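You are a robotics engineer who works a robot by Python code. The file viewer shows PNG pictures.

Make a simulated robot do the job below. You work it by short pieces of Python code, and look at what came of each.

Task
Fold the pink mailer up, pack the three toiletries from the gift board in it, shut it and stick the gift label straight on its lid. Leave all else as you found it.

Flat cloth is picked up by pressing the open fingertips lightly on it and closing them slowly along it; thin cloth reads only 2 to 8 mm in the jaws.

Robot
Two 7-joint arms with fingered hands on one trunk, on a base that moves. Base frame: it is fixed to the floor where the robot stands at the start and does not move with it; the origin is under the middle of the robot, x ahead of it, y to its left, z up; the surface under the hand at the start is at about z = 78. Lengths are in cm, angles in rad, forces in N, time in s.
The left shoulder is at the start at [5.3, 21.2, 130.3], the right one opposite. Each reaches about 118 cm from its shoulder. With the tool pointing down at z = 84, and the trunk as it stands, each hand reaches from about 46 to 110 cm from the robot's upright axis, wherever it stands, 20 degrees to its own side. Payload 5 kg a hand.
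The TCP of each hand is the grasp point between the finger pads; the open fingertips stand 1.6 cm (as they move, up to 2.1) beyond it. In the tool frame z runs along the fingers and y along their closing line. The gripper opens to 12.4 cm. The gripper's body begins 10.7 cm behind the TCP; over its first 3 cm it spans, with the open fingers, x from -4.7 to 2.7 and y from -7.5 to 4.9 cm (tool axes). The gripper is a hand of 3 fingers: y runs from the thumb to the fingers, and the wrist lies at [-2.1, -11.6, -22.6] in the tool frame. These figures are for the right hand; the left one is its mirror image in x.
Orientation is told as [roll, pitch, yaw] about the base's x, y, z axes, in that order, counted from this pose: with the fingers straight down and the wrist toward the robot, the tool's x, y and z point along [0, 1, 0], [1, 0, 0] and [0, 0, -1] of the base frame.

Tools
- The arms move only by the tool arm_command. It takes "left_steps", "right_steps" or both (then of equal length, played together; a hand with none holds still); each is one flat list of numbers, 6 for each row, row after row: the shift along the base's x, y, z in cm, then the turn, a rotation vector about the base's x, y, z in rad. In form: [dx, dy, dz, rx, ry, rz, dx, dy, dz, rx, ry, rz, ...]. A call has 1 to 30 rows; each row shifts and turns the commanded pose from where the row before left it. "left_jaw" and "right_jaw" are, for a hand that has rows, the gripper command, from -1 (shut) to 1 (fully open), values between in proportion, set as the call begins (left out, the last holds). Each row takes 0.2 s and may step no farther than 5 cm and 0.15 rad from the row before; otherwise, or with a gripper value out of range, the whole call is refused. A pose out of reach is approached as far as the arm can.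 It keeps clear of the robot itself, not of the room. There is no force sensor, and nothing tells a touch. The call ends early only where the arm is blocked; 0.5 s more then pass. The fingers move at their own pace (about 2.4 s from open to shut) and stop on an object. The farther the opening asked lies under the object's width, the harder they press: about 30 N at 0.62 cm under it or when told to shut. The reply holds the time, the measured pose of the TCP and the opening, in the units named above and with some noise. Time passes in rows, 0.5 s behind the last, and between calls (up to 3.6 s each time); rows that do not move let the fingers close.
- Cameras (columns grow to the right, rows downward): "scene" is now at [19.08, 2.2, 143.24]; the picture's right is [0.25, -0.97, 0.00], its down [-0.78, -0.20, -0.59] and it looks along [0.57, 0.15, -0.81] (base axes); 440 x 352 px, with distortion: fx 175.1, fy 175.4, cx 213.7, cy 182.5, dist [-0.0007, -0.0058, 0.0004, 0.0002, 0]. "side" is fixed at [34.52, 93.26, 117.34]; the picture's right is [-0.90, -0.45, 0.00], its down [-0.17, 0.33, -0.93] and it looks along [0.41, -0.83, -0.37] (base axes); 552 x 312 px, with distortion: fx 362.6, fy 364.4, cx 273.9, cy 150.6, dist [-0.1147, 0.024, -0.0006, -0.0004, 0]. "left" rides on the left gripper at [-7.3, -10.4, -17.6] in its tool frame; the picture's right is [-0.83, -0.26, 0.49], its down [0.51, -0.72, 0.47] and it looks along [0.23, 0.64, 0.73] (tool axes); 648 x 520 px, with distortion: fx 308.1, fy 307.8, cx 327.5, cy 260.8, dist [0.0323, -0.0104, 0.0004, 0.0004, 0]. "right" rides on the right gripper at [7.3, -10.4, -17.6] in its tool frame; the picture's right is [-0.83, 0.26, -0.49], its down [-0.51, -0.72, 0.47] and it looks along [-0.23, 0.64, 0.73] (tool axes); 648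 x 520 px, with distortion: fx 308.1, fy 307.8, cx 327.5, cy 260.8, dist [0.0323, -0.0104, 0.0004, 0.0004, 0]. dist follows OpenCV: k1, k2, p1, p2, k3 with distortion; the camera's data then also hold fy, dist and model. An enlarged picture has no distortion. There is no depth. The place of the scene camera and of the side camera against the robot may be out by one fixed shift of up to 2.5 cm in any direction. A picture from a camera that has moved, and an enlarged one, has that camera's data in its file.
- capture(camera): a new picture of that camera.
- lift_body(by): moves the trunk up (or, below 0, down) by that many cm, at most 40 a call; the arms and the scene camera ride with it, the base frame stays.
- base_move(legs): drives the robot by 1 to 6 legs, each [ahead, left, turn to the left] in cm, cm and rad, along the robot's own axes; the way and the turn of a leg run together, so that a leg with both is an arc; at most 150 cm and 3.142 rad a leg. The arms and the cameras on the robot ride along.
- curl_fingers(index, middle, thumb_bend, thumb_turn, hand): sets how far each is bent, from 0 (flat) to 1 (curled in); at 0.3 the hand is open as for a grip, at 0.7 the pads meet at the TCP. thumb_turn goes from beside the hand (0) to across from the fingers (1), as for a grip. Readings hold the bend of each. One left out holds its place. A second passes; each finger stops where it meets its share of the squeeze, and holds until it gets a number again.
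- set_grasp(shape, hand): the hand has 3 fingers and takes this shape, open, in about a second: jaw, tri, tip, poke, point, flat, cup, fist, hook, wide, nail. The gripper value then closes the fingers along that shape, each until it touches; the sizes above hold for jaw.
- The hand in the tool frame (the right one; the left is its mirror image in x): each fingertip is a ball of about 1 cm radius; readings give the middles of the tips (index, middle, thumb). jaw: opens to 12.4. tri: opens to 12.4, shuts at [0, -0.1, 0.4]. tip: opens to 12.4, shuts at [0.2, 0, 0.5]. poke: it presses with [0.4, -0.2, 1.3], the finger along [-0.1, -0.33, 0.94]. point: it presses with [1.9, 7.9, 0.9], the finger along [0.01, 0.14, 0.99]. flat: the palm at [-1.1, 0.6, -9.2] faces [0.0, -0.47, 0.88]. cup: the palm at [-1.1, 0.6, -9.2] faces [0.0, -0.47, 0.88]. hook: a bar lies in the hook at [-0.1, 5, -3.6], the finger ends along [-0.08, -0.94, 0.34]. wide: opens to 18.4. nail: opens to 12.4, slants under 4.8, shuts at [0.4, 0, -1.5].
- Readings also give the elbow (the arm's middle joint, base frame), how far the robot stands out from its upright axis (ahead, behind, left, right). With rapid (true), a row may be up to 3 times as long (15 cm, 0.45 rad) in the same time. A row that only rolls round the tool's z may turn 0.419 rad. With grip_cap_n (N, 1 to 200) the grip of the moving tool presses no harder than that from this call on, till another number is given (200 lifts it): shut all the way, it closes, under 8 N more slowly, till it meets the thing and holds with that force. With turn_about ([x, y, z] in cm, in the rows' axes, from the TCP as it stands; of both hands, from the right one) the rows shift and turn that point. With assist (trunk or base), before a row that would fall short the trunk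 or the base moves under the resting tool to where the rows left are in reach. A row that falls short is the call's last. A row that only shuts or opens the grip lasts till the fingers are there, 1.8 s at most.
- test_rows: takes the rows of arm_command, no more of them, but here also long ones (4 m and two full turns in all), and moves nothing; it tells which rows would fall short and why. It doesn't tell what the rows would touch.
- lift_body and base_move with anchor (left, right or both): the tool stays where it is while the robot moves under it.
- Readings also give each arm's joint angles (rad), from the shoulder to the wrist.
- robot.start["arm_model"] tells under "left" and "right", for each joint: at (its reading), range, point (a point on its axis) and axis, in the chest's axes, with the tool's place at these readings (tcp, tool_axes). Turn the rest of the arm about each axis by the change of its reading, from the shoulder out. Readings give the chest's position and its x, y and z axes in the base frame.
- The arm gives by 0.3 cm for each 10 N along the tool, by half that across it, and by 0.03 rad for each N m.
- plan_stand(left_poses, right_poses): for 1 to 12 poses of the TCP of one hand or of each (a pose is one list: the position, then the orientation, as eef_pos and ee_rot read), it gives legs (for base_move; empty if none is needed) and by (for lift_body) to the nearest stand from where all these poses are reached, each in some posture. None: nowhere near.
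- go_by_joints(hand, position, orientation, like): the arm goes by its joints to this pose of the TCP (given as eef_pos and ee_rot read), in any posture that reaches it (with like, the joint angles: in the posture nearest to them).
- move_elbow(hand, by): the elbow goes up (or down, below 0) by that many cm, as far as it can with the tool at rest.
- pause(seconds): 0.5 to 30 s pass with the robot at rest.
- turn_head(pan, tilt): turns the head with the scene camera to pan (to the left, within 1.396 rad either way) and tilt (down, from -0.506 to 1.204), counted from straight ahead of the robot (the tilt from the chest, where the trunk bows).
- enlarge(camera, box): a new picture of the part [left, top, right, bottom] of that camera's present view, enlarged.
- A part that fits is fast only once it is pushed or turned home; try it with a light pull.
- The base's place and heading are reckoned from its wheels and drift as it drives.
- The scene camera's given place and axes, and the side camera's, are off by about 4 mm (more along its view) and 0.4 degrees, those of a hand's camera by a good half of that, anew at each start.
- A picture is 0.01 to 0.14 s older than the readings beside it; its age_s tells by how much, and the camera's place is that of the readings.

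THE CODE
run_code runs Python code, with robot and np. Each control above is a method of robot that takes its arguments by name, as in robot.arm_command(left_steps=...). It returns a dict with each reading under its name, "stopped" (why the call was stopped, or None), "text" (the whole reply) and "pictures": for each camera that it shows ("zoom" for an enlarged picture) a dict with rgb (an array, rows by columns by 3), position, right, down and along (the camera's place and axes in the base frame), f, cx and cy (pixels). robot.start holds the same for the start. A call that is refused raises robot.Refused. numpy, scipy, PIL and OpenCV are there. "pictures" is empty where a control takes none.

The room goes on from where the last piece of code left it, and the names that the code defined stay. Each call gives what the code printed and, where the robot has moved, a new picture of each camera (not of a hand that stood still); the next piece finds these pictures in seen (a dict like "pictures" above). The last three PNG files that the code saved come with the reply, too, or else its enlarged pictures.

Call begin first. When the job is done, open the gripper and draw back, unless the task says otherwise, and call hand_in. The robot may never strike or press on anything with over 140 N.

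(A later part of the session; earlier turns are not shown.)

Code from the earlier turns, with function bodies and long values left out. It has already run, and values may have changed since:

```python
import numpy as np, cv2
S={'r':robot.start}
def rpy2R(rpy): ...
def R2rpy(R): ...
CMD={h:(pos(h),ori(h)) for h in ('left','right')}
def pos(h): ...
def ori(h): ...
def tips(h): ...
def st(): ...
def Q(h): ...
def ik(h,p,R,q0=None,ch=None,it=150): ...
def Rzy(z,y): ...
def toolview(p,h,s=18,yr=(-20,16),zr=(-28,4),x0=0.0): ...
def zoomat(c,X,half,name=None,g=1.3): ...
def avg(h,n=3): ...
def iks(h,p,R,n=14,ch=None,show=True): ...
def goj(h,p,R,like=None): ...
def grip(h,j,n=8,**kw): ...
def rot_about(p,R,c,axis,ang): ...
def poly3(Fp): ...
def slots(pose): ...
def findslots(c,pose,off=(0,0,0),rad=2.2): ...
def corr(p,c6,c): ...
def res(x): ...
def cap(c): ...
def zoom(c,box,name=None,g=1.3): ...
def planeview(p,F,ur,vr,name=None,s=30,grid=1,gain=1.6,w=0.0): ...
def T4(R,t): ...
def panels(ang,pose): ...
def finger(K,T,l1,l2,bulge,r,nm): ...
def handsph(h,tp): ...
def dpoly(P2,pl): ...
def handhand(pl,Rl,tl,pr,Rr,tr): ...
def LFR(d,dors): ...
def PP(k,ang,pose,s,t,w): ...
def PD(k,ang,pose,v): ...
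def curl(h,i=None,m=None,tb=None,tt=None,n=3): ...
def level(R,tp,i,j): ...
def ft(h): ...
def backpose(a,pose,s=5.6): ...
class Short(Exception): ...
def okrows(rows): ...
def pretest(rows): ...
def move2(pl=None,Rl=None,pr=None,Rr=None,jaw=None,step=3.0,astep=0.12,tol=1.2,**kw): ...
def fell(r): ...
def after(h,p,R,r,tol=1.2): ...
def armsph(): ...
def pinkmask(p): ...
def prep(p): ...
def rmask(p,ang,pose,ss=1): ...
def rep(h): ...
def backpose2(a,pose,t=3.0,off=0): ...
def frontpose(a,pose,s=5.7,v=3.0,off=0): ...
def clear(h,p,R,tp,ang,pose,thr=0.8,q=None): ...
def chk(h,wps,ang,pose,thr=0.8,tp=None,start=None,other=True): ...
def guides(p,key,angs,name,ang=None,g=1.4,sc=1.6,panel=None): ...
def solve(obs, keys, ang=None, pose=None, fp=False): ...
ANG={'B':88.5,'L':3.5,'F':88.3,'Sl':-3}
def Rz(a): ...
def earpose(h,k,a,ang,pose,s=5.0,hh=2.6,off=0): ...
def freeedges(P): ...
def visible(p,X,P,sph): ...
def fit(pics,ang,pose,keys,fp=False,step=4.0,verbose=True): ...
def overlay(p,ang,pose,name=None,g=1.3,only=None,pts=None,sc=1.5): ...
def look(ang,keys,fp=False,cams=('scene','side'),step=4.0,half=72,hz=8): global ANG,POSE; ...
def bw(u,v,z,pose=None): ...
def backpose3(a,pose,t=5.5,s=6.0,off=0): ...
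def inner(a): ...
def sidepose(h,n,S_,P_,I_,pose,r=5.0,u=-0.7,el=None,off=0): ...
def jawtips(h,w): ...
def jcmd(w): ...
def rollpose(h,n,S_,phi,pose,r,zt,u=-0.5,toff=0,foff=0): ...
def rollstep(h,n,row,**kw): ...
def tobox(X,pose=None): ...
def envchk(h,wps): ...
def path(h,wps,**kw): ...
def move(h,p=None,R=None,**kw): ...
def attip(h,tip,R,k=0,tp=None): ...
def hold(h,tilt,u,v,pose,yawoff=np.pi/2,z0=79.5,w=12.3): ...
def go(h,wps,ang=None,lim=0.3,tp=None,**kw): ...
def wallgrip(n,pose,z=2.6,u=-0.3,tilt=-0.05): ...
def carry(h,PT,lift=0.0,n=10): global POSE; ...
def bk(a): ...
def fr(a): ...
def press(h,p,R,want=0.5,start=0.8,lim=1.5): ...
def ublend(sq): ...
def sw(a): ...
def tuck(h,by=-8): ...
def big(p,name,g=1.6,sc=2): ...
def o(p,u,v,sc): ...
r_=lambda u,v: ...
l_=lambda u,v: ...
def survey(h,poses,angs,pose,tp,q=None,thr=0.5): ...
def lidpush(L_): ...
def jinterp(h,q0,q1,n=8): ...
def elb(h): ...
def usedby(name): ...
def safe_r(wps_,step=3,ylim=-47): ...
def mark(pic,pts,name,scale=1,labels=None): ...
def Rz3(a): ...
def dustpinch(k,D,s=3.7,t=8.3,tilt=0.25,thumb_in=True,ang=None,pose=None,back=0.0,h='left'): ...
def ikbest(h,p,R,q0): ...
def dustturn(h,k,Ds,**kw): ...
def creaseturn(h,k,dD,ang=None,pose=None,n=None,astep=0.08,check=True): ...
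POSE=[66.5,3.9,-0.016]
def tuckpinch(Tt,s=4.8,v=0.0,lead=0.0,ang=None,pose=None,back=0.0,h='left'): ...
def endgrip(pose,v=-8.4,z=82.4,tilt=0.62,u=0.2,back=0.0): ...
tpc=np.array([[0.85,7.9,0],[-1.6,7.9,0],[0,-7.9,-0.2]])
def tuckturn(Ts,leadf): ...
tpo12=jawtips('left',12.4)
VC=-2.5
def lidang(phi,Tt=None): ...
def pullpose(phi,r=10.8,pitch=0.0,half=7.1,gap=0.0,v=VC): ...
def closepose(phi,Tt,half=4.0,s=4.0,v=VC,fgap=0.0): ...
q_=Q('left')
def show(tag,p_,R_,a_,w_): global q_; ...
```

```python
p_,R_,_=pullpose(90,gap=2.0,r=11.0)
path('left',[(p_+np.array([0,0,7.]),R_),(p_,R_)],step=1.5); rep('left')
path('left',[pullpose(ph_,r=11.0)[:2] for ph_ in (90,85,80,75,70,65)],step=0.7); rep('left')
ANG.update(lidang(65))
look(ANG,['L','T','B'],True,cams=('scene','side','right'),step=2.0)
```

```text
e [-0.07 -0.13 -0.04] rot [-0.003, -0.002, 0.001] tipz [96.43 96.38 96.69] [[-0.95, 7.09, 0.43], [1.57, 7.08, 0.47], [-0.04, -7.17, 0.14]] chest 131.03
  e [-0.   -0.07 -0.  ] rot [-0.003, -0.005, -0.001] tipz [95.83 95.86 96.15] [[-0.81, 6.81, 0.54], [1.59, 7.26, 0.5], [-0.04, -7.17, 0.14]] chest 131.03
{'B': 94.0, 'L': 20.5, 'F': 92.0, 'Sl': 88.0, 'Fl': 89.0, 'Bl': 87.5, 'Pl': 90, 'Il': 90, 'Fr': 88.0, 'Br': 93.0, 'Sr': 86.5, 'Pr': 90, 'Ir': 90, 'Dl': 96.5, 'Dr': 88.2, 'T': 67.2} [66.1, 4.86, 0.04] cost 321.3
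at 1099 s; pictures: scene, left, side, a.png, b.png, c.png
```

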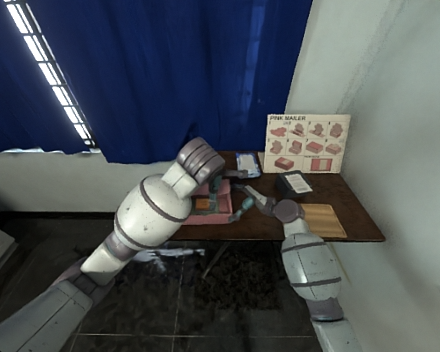

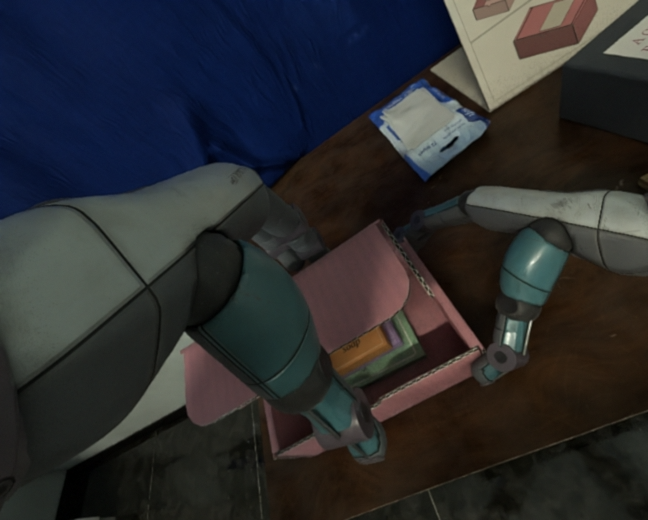

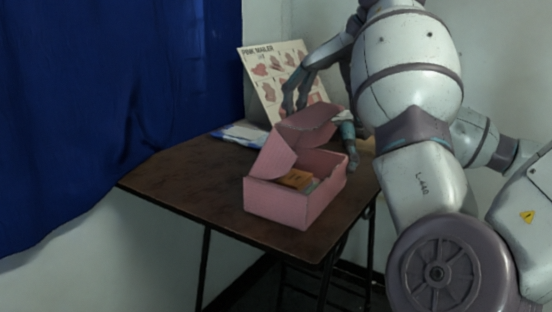

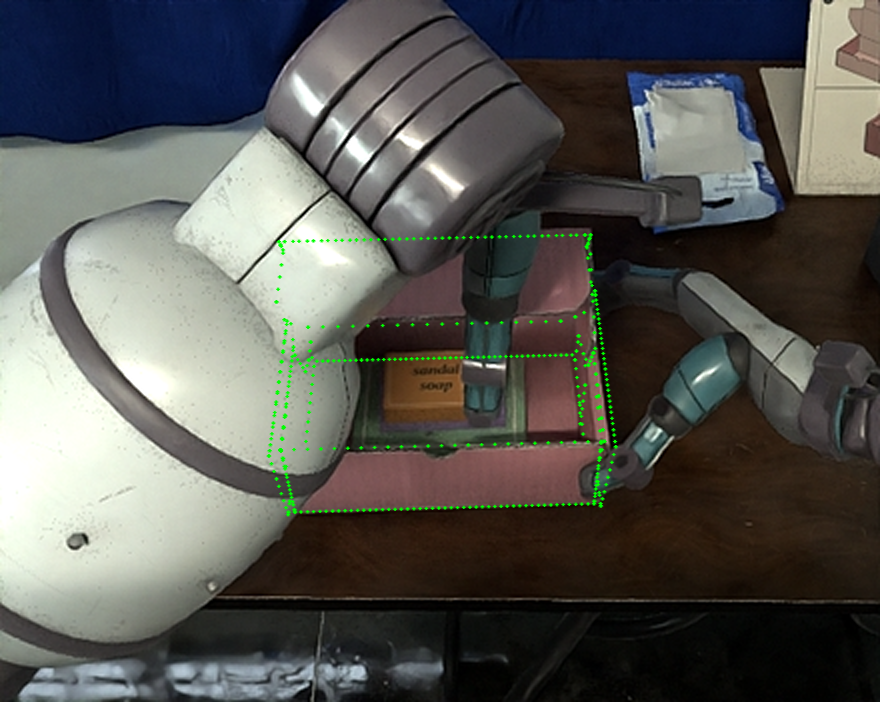

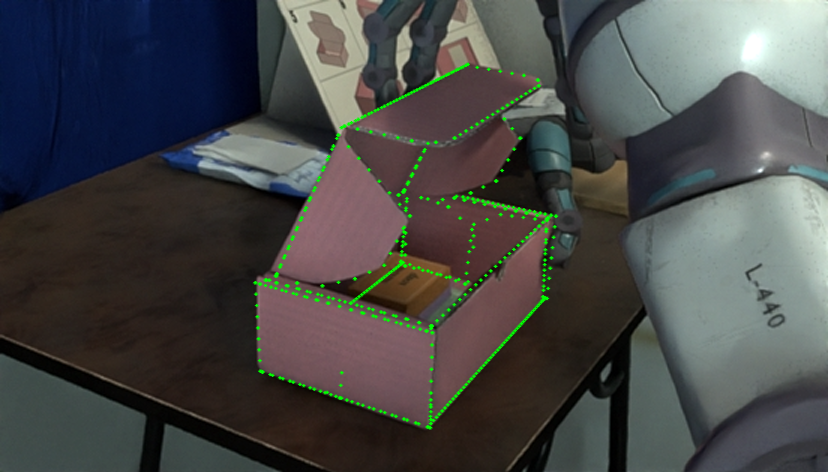

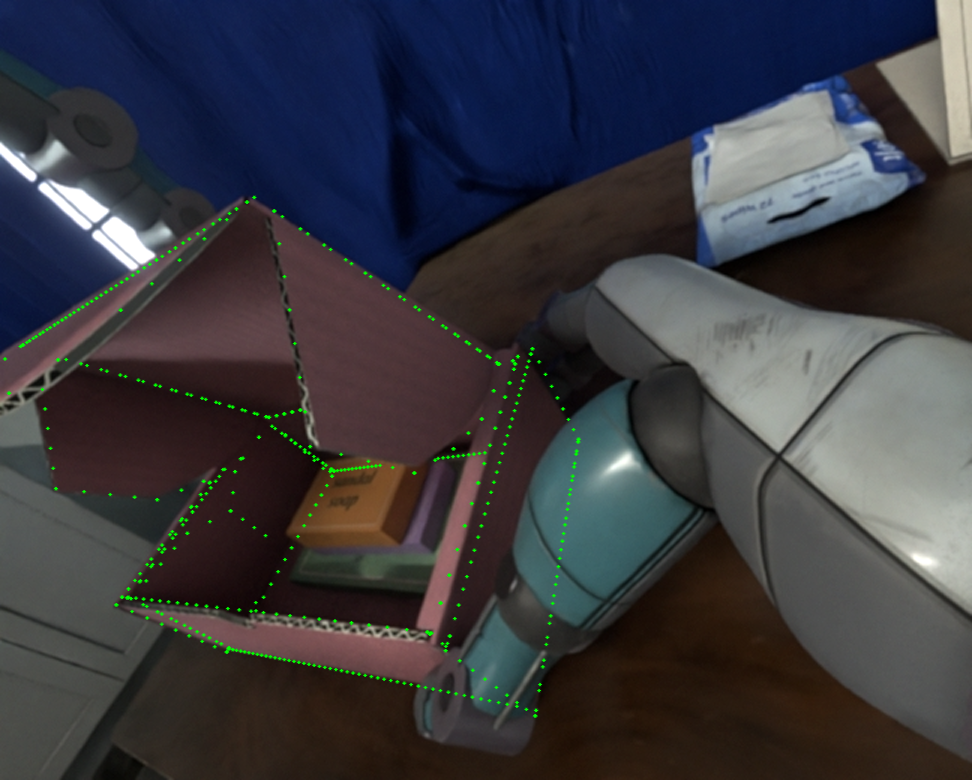

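```python
ANG['B']=93
path('left',[pullpose(ph_,r=r_1)[:2] for ph_,r_1 in ((60,10.8),(55,10.3),(50,9.7),(45,9.0))],step=0.7); rep('left')
ANG.update(lidang(45))
look(ANG,['L','T','B'],True,cams=('scene','side','right'),step=2.0)
print(np.round([tobox(t_) for t_ in tips('left')],2))
```

```text
e [-0.05 -0.12  0.01] rot [-0.004, -0.004, -0.003] tipz [92.41 92.53 92.89] [[-0.85, 6.11, 0.68], [1.47, 7.24, 0.55], [-0.04, -7.17, 0.14]] chest 131.0
{'B': 92.0, 'L': 47.5, 'F': 92.0, 'Sl': 88.0, 'Fl': 89.0, 'Bl': 87.5, 'Pl': 90, 'Il': 90, 'Fr': 88.0, 'Br': 93.0, 'Sr': 86.5, 'Pr': 90, 'Ir': 90, 'Dl': 96.5, 'Dr': 88.2, 'T': 66.8} [66.02, 5.02, 0.073] cost 142.6
[[ -0.41  -4.    14.26]
 [  0.8   -1.72  14.38]
 [-13.65  -2.71  14.74]]
at 1104 s; pictures: scene, left, side, a.png, b.png, c.png
```

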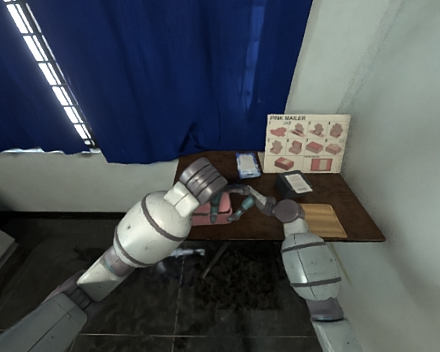

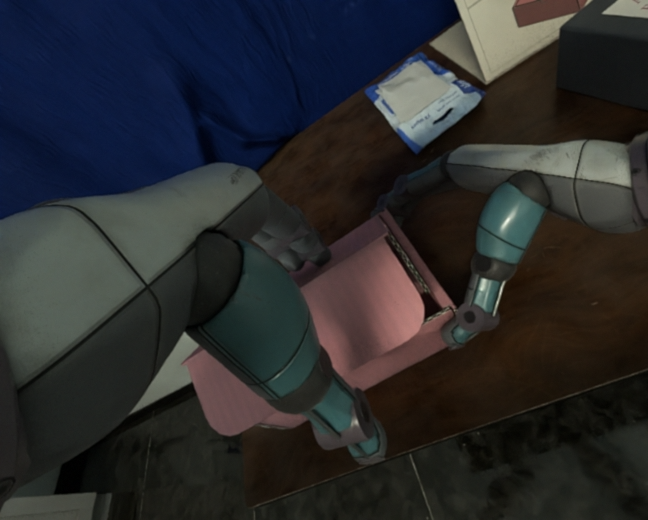

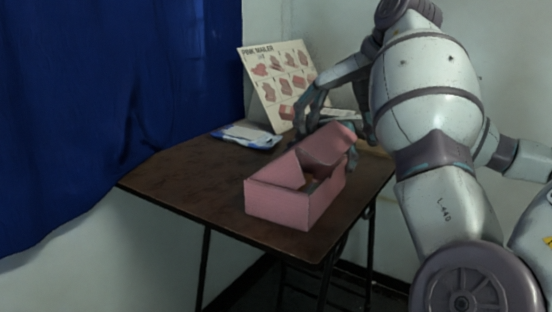

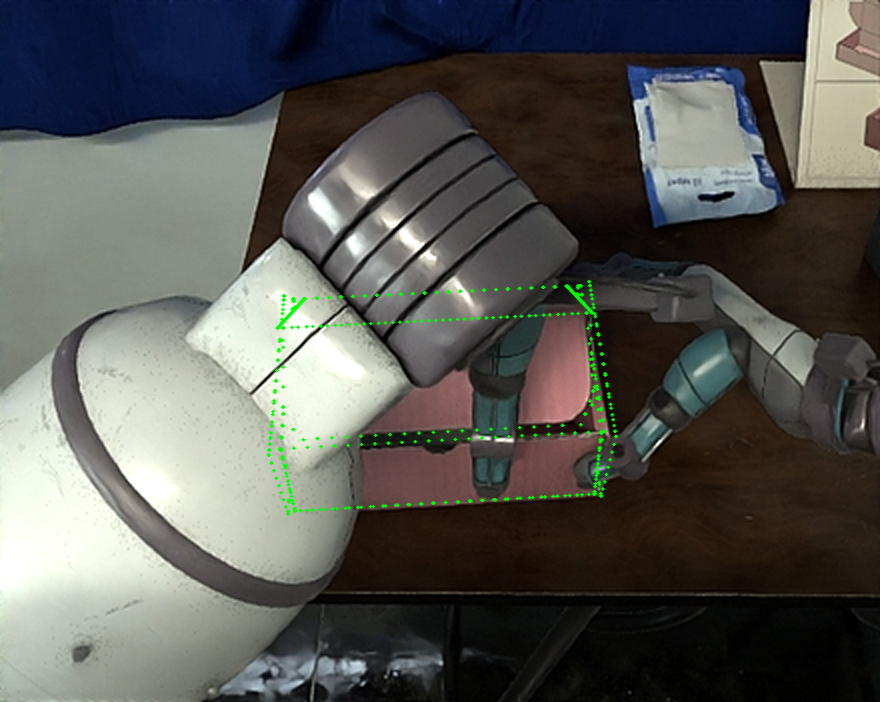

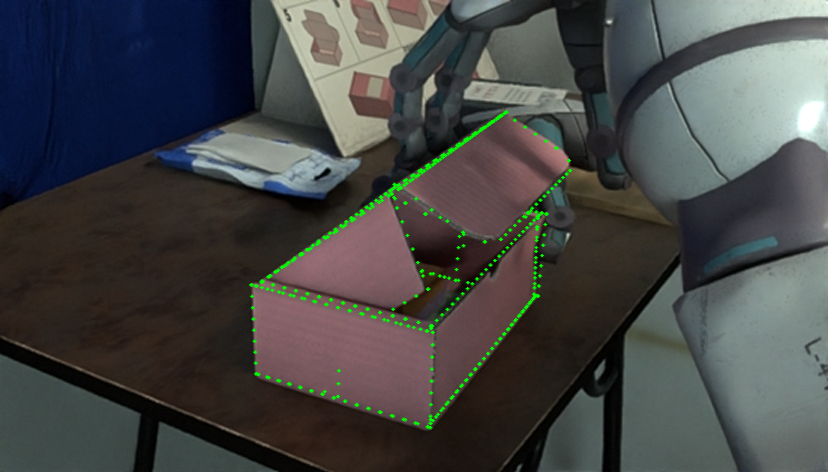

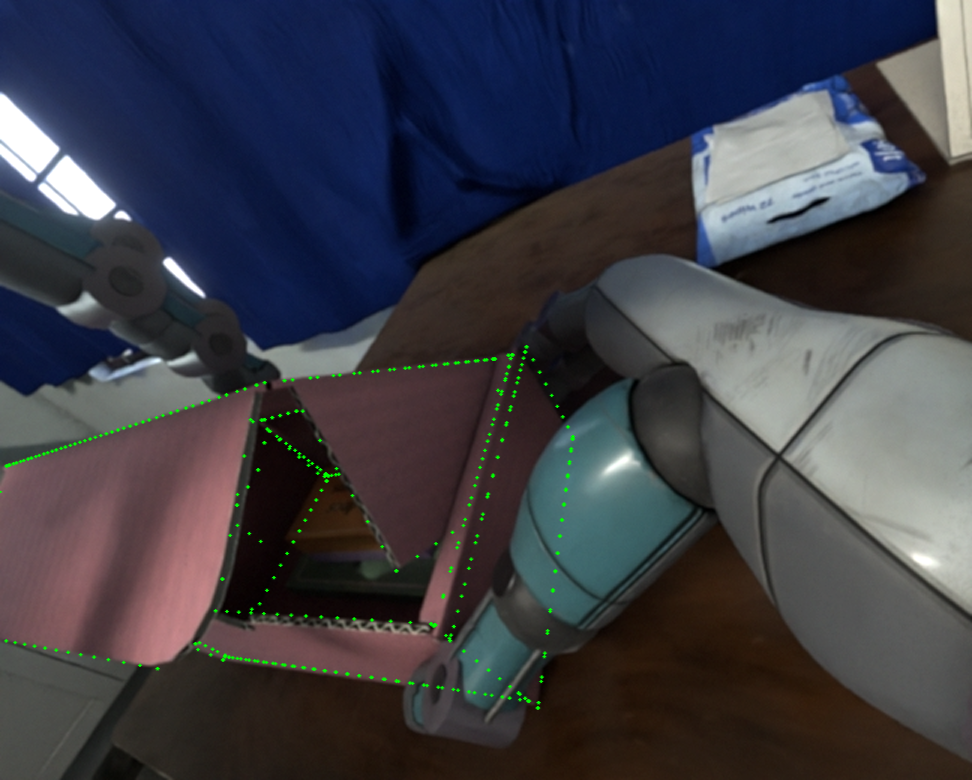

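```python
ANG['T']=67
pc,Rc_,a_,r_1=closepose(42,58); print(np.round(pc,1),np.round(R2rpy(Rc_),2),r_1)
pitch_c=R2rpy(Rc_)[1]
for half,f_ in ((6.0,0.35),(5.0,0.7),(4.0,1.0)):
    p_,R_,_=pullpose(42,r=8.8+(r_1-8.8)*f_,pitch=pitch_c*f_,half=half)
    move('left',p_,R_,step=0.5,jaw=jcmd(2*half-2)); rep('left')
ANG.update(lidang(42))
look(ANG,['L','T','B'],True,cams=('scene','side','right'),step=2.0)
print(np.round([tobox(t_) for t_ in tips('left')],2))
```

```text
[62.8  2.3 93.6] [0.   0.22 0.07] 9.0203007518797
  e [-0.08 -0.03 -0.01] rot [-0.001, -0.001, 0.0] tipz [91.91 92.11 93.09] [[-0.85, 5.93, 0.76], [1.67, 6.77, 0.5], [0.03, -5.79, 0.47]] chest 131.0
  e [ 0.01 -0.05  0.04] rot [-0.004, -0.004, -0.0] tipz [92.11 92.05 93.86] [[-0.75, 6.04, 0.52], [1.62, 6.32, 0.53], [-0.13, -5.31, 0.46]] chest 131.0
  e [-0.08  0.03 -0.02] rot [0.001, 0.002, 0.0] tipz [92.04 91.99 94.26] [[-0.91, 4.86, 0.51], [1.5, 5.18, 0.49], [-0.15, -4.16, 0.27]] chest 131.0
{'B': 90.5, 'L': 46.0, 'F': 92.0, 'Sl': 88.0, 'Fl': 89.0, 'Bl': 87.5, 'Pl': 90, 'Il': 90, 'Fr': 88.0, 'Br': 93.0, 'Sr': 86.5, 'Pr': 90, 'Ir': 90, 'Dl': 96.5, 'Dr': 88.2, 'T': 64.5} [65.9, 4.94, 0.075] cost 181.9
[[ 1.3  -3.66 13.89]
 [ 1.62 -1.25 13.84]
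 [-7.45 -2.88 16.11]]
at 1110 s; pictures: scene, left, side, a.png, b.png, c.png
```

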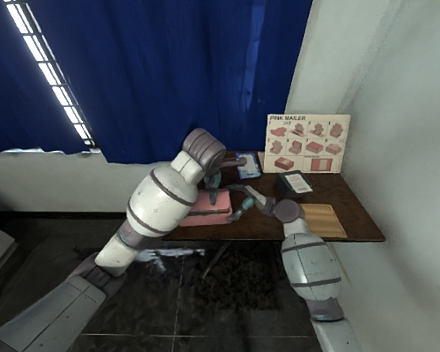

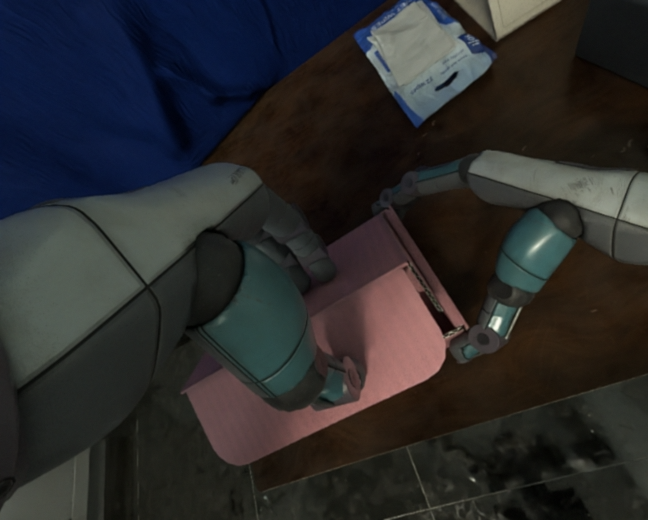

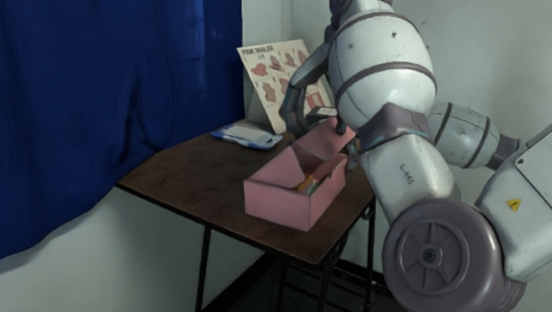

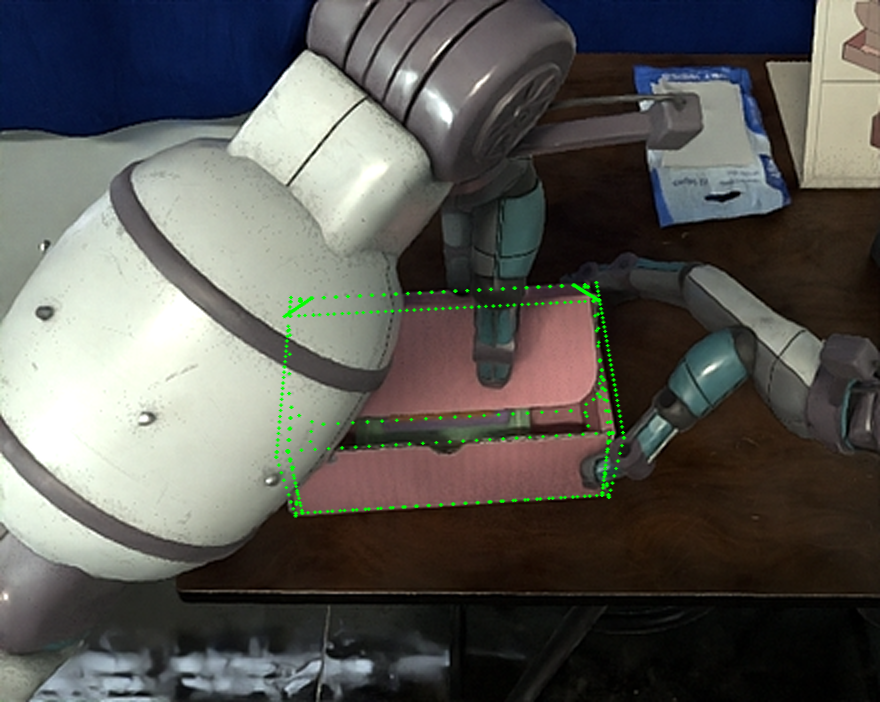

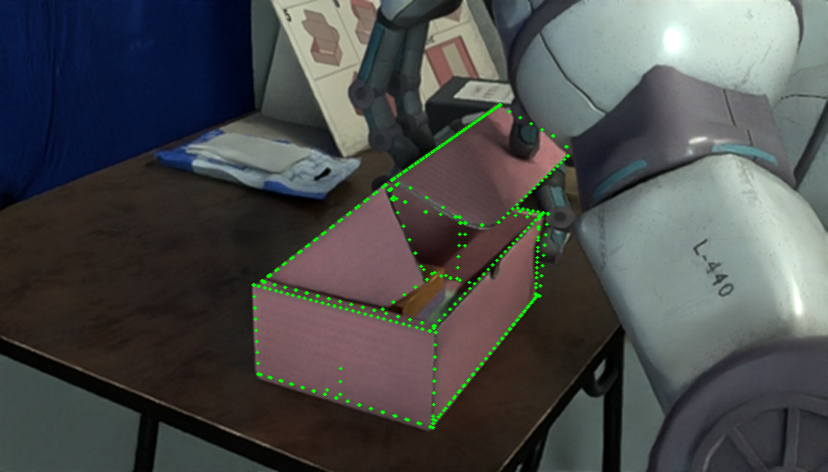

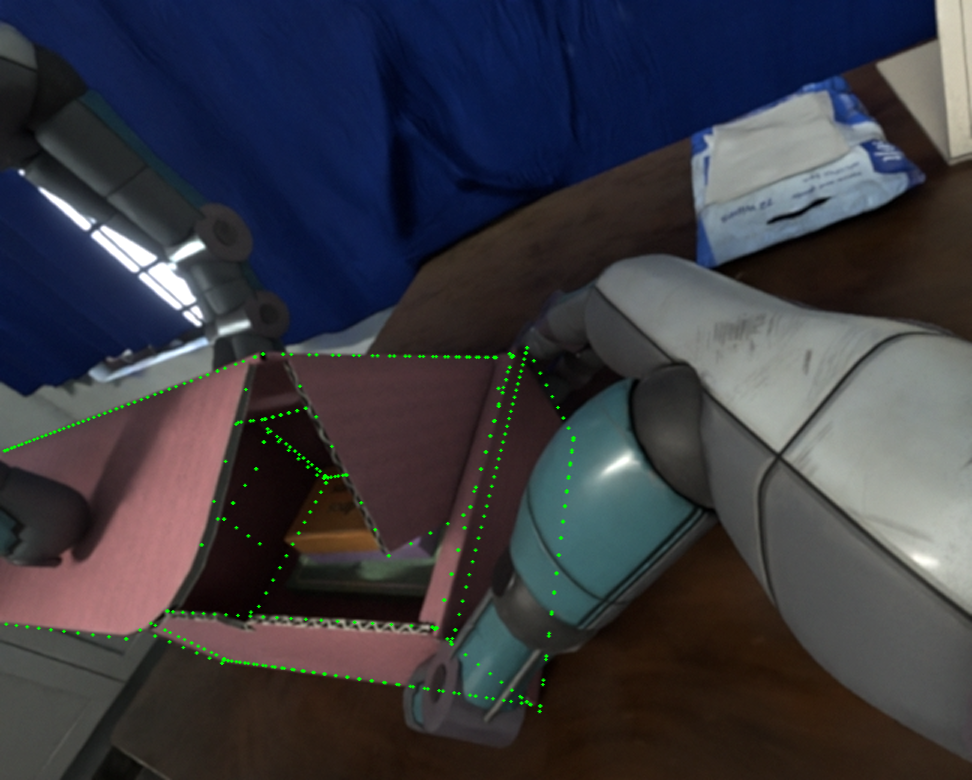

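```python
def closepose2(phi,Tt,s=4.0,v=-2.8,fgap=0.15,tt=None):
    tt=np.array(ft('left')) if tt is None else tt
    th_t=tt[2]; f_t=(tt[0]+tt[1])/2
    D=np.linalg.norm((f_t-th_t)[1:]); al=np.arctan2(f_t[2]-th_t[2],f_t[1]-th_t[1])
    a=lidang(phi,Tt)
    th=PP('T',a,POSE,s,v,-1.15)
    rs=np.linspace(0,12.9,400); bl=np.array([PP('L',a,POSE,r_,v,-1.15-fgap) for r_ in (0,12.9)])
    B_=bl[0]+(bl[1]-bl[0])*(rs/12.9)[:,None]
    i=np.argmin(abs(np.linalg.norm(B_-th,axis=1)-D)); fb=B_[i]
    d=(fb-th)/np.linalg.norm(fb-th); xx=np.array([-np.sin(POSE[2]),np.cos(POSE[2]),0]); n=np.cross(xx,d)
    y=d*np.cos(al)-n*np.sin(al); z=np.cross(xx,y)
    R=np.column_stack([xx,y,z])
    return th-R@th_t,R,a,rs[i]
print(ft('left'))
tt0=np.array(ft('left'))
wps_=[]
for phi,T_ in ((43,66),(43,72),(43,78),(43,84),(43,90),(43,96),(43,102)):
    p_,R_,a_,r_1=closepose2(phi,T_,tt=tt0); wps_.append((p_,R_)); print(phi,T_,np.round(p_,1),np.round(R2rpy(R_),2),round(r_1,1))
path('left',wps_,step=0.4,astep=0.05); rep('left')
ANG.update(lidang(42,100))
look(ANG,['L','T','B'],True,cams=('scene','side','right'),step=2.0)
print(np.round([tobox(t_) for t_ in tips('left')],2))
print('tip',np.round(tobox(PP('T',ANG,POSE,6.75,0,-0.15)),2),'wall',np.round(tobox(PP('F',ANG,POSE,7.2,0,0.15)),2))
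```

```text
[[-0.91  4.86  0.51]
 [ 1.5   5.18  0.49]
 [-0.15 -4.16  0.27]]
43 66 [63.2  2.1 93.1] [0.   0.21 0.08] 7.6
43 72 [63.3  2.1 92.8] [0.   0.18 0.08] 7.4
43 78 [63.4  2.1 92.5] [0.   0.15 0.08] 7.1
43 84 [63.6  2.1 92.2] [-0.    0.13  0.08] 6.9
43 90 [63.8  2.1 91.9] [0.   0.11 0.08] 6.6
43 96 [64.1  2.1 91.6] [0.   0.1  0.08] 6.2
43 102 [64.3  2.2 91.3] [-0.    0.09  0.08] 5.8
  e [-0.15 -0.14  0.11] rot [-0.002, 0.004, 0.001] tipz [90.55 90.59 91.43] [[-0.82, 3.85, 0.5], [1.63, 3.85, 0.45], [-0.03, -4.29, 0.37]] chest 131.02
{'B': 90.5, 'L': 54.0, 'F': 92.0, 'Sl': 88.0, 'Fl': 89.0, 'Bl': 87.5, 'Pl': 90, 'Il': 90, 'Fr': 88.0, 'Br': 93.0, 'Sr': 86.5, 'Pr': 90, 'Ir': 90, 'Dl': 96.5, 'Dr': 88.2, 'T': 87.0} [66.06, 5.02, 0.075] cost 107.2
[[ 1.7  -3.66 12.4 ]
 [ 1.71 -1.21 12.44]
 [-6.39 -2.88 13.28]]
tip [-8.26  0.    9.58] wall [-6.22 -0.    7.19]
at 1113 s; pictures: scene, left, side, a.png, b.png, c.png
```

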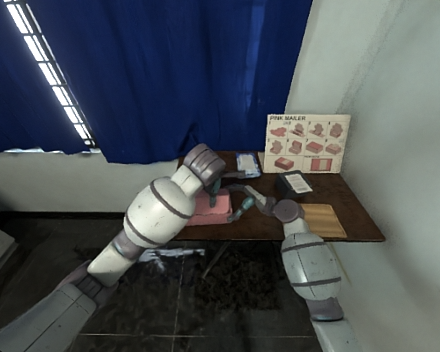

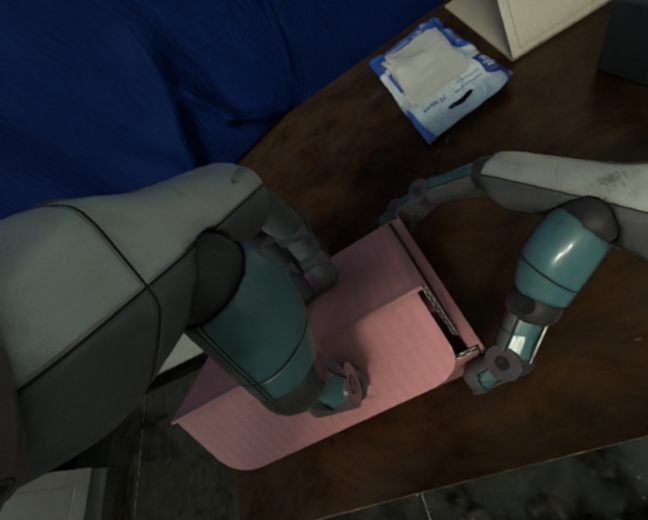

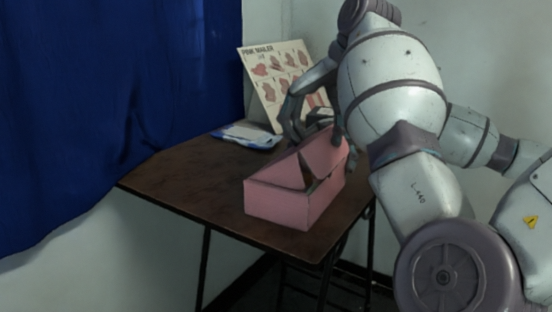

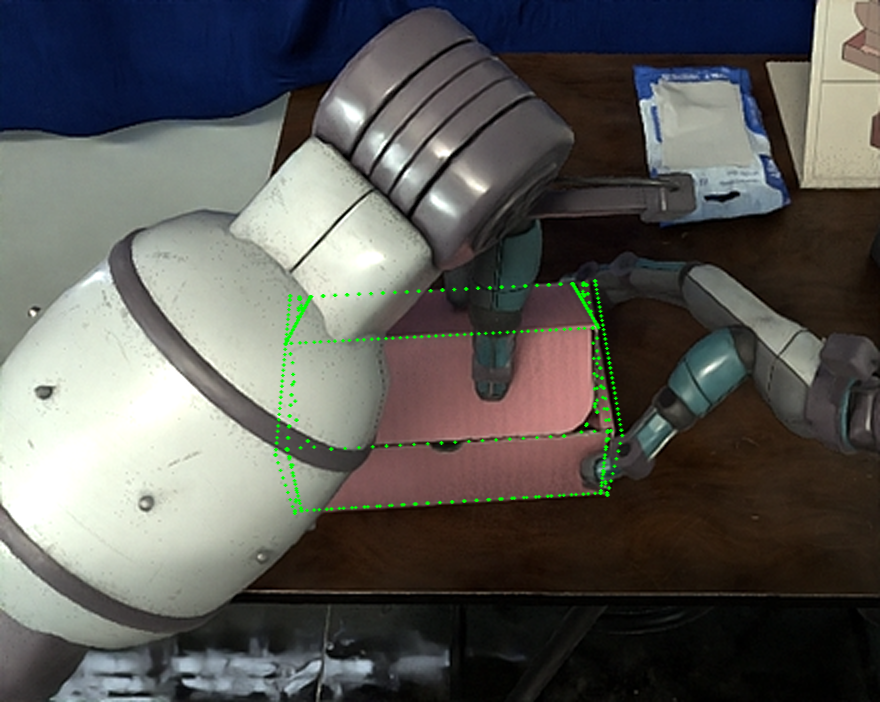

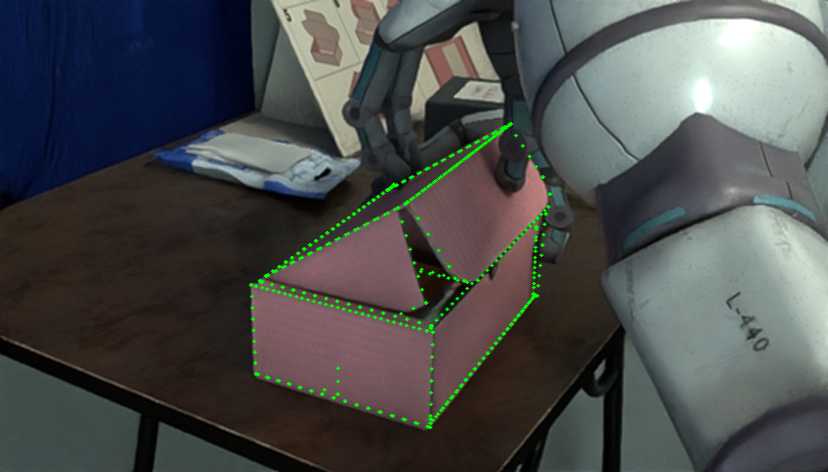

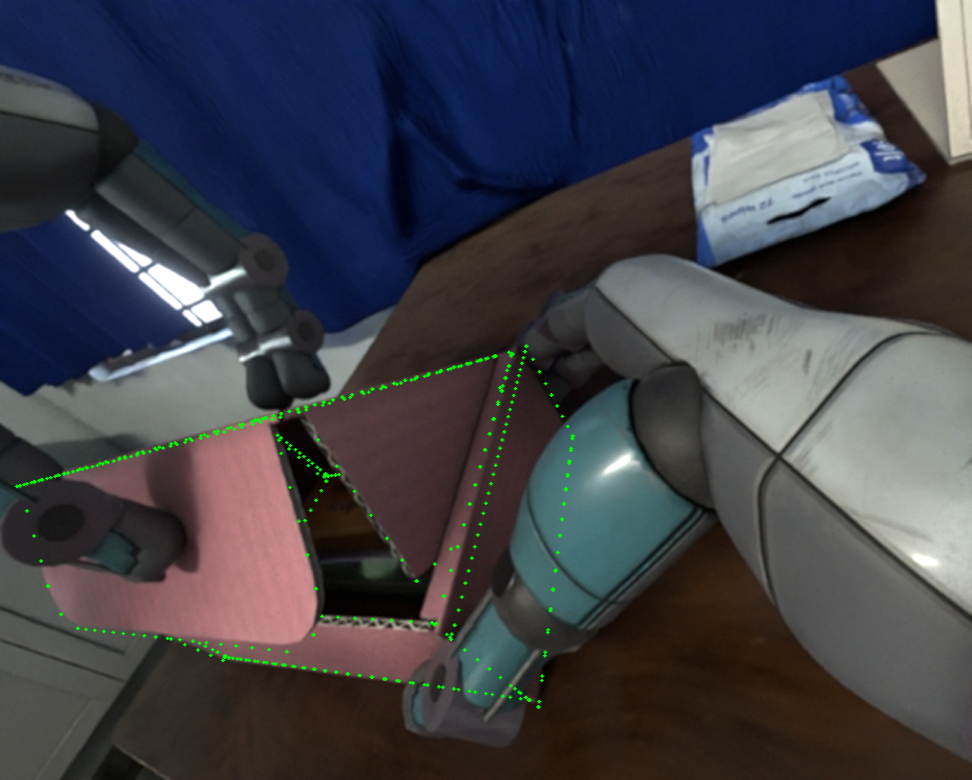

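```python
tt0=np.array(ft('left'))
wps_=[]
for phi,T_,s_1 in ((36,90,2.7),(36,94,2.8),(36,98,2.9),(36,102,3.0),(36,106,3.1),(36,109,3.2)):
    p_,R_,a_,r_1=closepose2(phi,T_,s=s_1,tt=tt0,fgap=0.1); wps_.append((p_,R_)); print(phi,T_,np.round(p_,1),np.round(R2rpy(R_),2),round(r_1,1))
path('left',wps_,step=0.3,astep=0.04); rep('left')
ANG.update(lidang(36,105))
look(ANG,['L','T','B','F'],True,cams=('scene','side','right'),step=2.0)
print(np.round([tobox(t_) for t_ in tips('left')],2))
print('tip',np.round(tobox(PP('T',ANG,POSE,6.75,0,-0.15)),2),'wall',np.round(tobox(PP('F',ANG,POSE,7.2,0,0.15)),2))
```

```text
36 90 [64.2  2.1 91.4] [0.   0.11 0.08] 6.9
36 94 [64.2  2.1 91.3] [0.   0.08 0.08] 6.8
36 98 [64.3  2.1 91.1] [-0.    0.06  0.08] 6.7
36 102 [64.4  2.1 90.9] [-0.    0.04  0.08] 6.6
36 106 [64.5  2.1 90.8] [0.   0.02 0.08] 6.4
36 109 [64.7  2.1 90.6] [0.   0.01 0.08] 6.3
  e [-0.2   0.02  0.19] rot [-0.006, 0.008, -0.0] tipz [90.27 90.25 90.5 ] [[-0.82, 3.85, 0.5], [1.53, 3.98, 0.5], [0.14, -4.09, 0.38]] chest 131.01
{'B': 90.5, 'L': 57.2, 'F': 90.0, 'Sl': 88.0, 'Fl': 89.0, 'Bl': 87.5, 'Pl': 90, 'Il': 90, 'Fr': 88.0, 'Br': 93.0, 'Sr': 86.5, 'Pr': 90, 'Ir': 90, 'Dl': 96.5, 'Dr': 88.2, 'T': 97.0} [66.38, 5.46, 0.065] cost 98.0
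[[ 1.71 -3.96 12.12]
 [ 1.82 -1.6  12.1 ]
 [-6.23 -3.07 12.35]]
tip [-7.37  0.    8.12] wall [-6.47 -0.    7.2 ]
at 1114 s; pictures: scene, left, side, a.png, b.png, c.png
```

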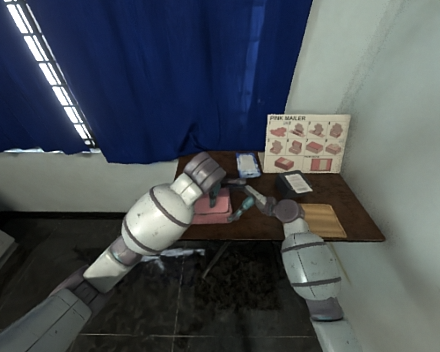

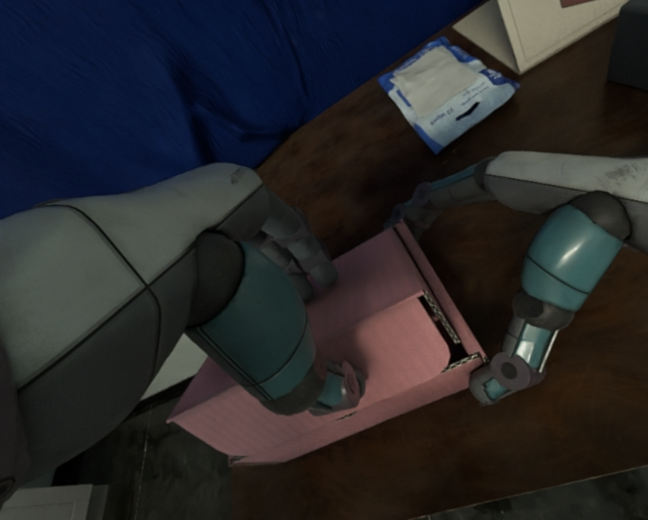

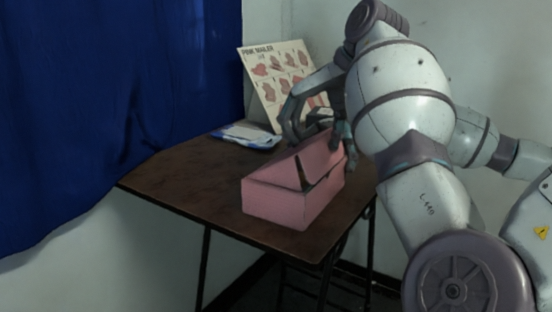

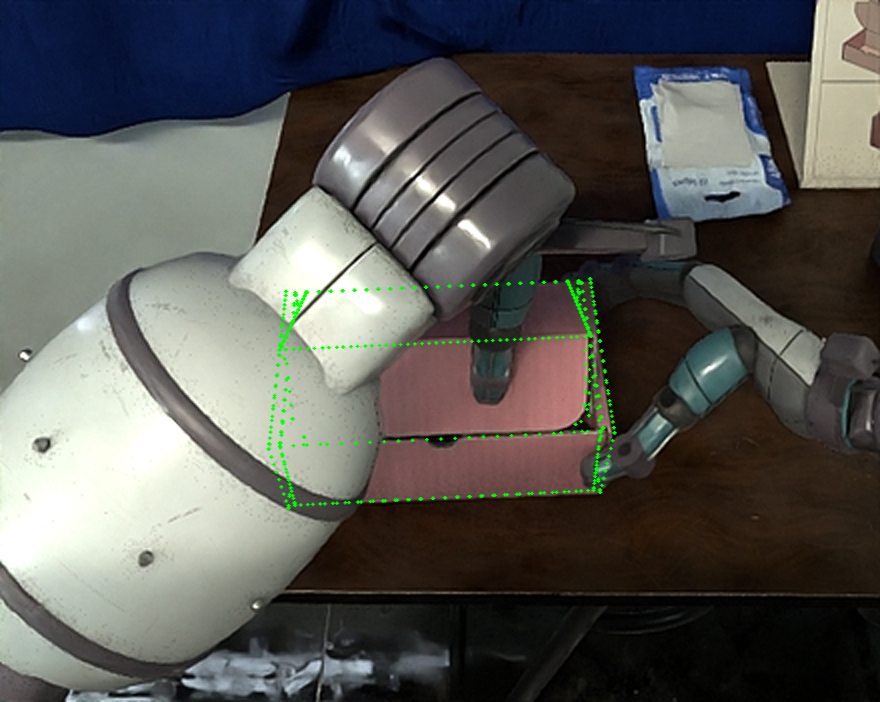

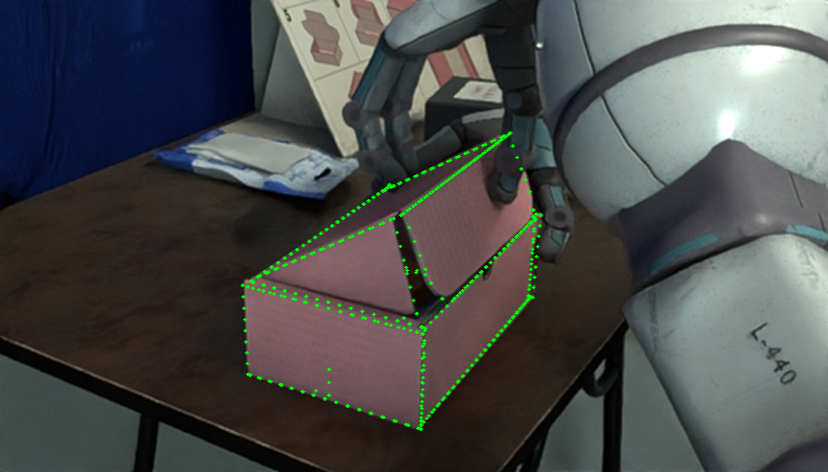

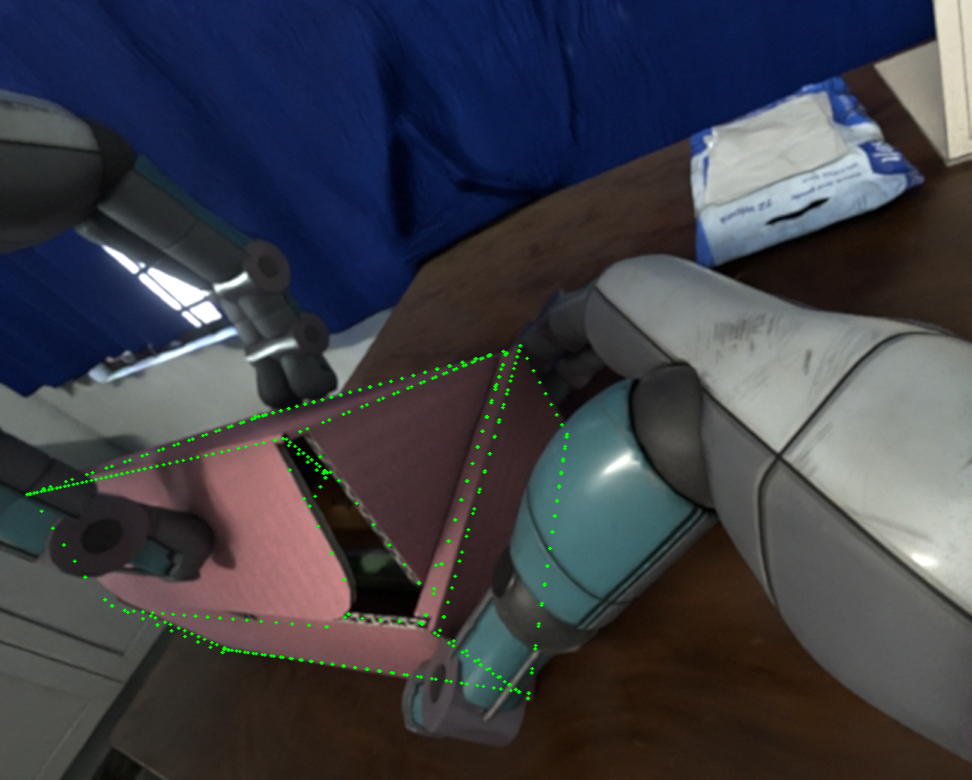

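```python
print(np.round([tobox(t_) for t_ in tips('right')],2)); rep('right')
Z1=zoomat('left',bw(6.6,-10.5,5),70,'a.png')
Z2=zoomat('right',PP('T',ANG,POSE,6.75,-7,0),110,'b.png')
Z3=zoomat('side',PP('T',ANG,POSE,6.75,6,0),36,'c.png')
```

```text
[[  7.87 -10.14   5.44]
 [  7.46 -10.99   3.29]
 [ -8.01 -10.01   5.01]]
  e [-0.2   0.16  0.26] rot [0.001, 0.006, -0.0] tipz [83.59 81.44 83.16] [[0.85, 7.9, -0.08], [-1.45, 7.53, 0.24], [0.14, -7.97, -0.27]] chest 131.01
at 1114 s; pictures: a.png, b.png, c.png
```

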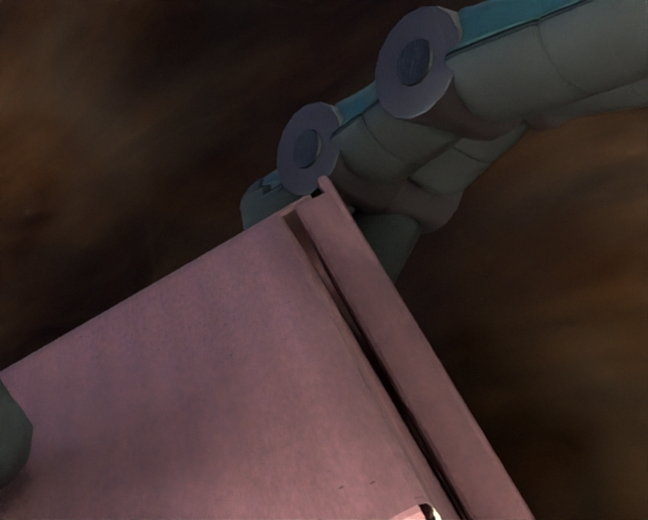

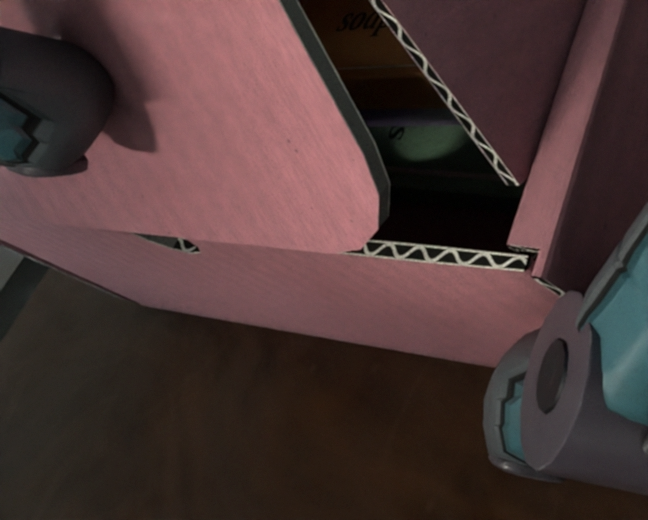

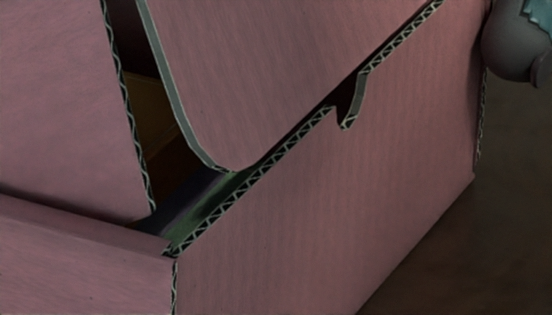

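```python
uu=np.array([np.cos(POSE[2]),np.sin(POSE[2]),0]); vv=np.array([-np.sin(POSE[2]),np.cos(POSE[2]),0])
pl0,Rl0=CMD['left'][0].copy(),CMD['left'][1].copy()
move('left',pl0-uu*0.7+np.array([0,0,0.75]),Rl0,step=0.3)
curl('right',None,0.255,None,None,2); rep('right')
it=np.array(tips('right'))[0]; pr0,Rr0=CMD['right'][0].copy(),CMD['right'][1].copy()
M_=Rz3(0.13); p_=it+M_@(pr0-it); R_=M_@Rr0
path('right',[(p_+uu*0.45,R_),(p_+uu*0.45+vv*1.6,R_),(p_+vv*1.6-uu*0.05,R_)],step=0.4); rep('right')
ANG.update(lidang(36,84))
look(ANG,['L','T','B','F'],True,cams=('scene','side','right'),step=2.0)
print(np.round([tobox(t_) for t_ in tips('right')],2)); print(np.round([tobox(t_) for t_ in tips('left')],2))
```

```text
e [-0.22  0.17  0.25] rot [0.002, 0.008, -0.002] tipz [83.64 81.38 83.17] [[0.89, 7.81, -0.15], [-1.5, 8.03, 0.2], [0.14, -7.97, -0.27]] chest 131.02
  e [-0.12  0.1   0.35] rot [0.001, 0.009, -0.004] tipz [83.7  81.38 83.28] [[0.85, 8.11, -0.18], [-1.54, 8.22, 0.32], [0.14, -7.97, -0.27]] chest 131.02
{'B': 90.5, 'L': 56.0, 'F': 90.5, 'Sl': 88.0, 'Fl': 89.0, 'Bl': 87.5, 'Pl': 90, 'Il': 90, 'Fr': 88.0, 'Br': 93.0, 'Sr': 86.5, 'Pr': 90, 'Ir': 90, 'Dl': 96.5, 'Dr': 88.2, 'T': 84} [66.38, 5.94, 0.063] cost 115.8
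[[  8.13  -9.13   5.55]
 [  8.29  -9.87   3.23]
 [ -7.85 -10.96   5.13]]
[[ 1.21 -4.5  12.64]
 [ 1.31 -2.15 12.63]
 [-6.84 -3.67 12.92]]
at 1120 s; pictures: scene, right, left, side, a.png, b.png, c.png
```

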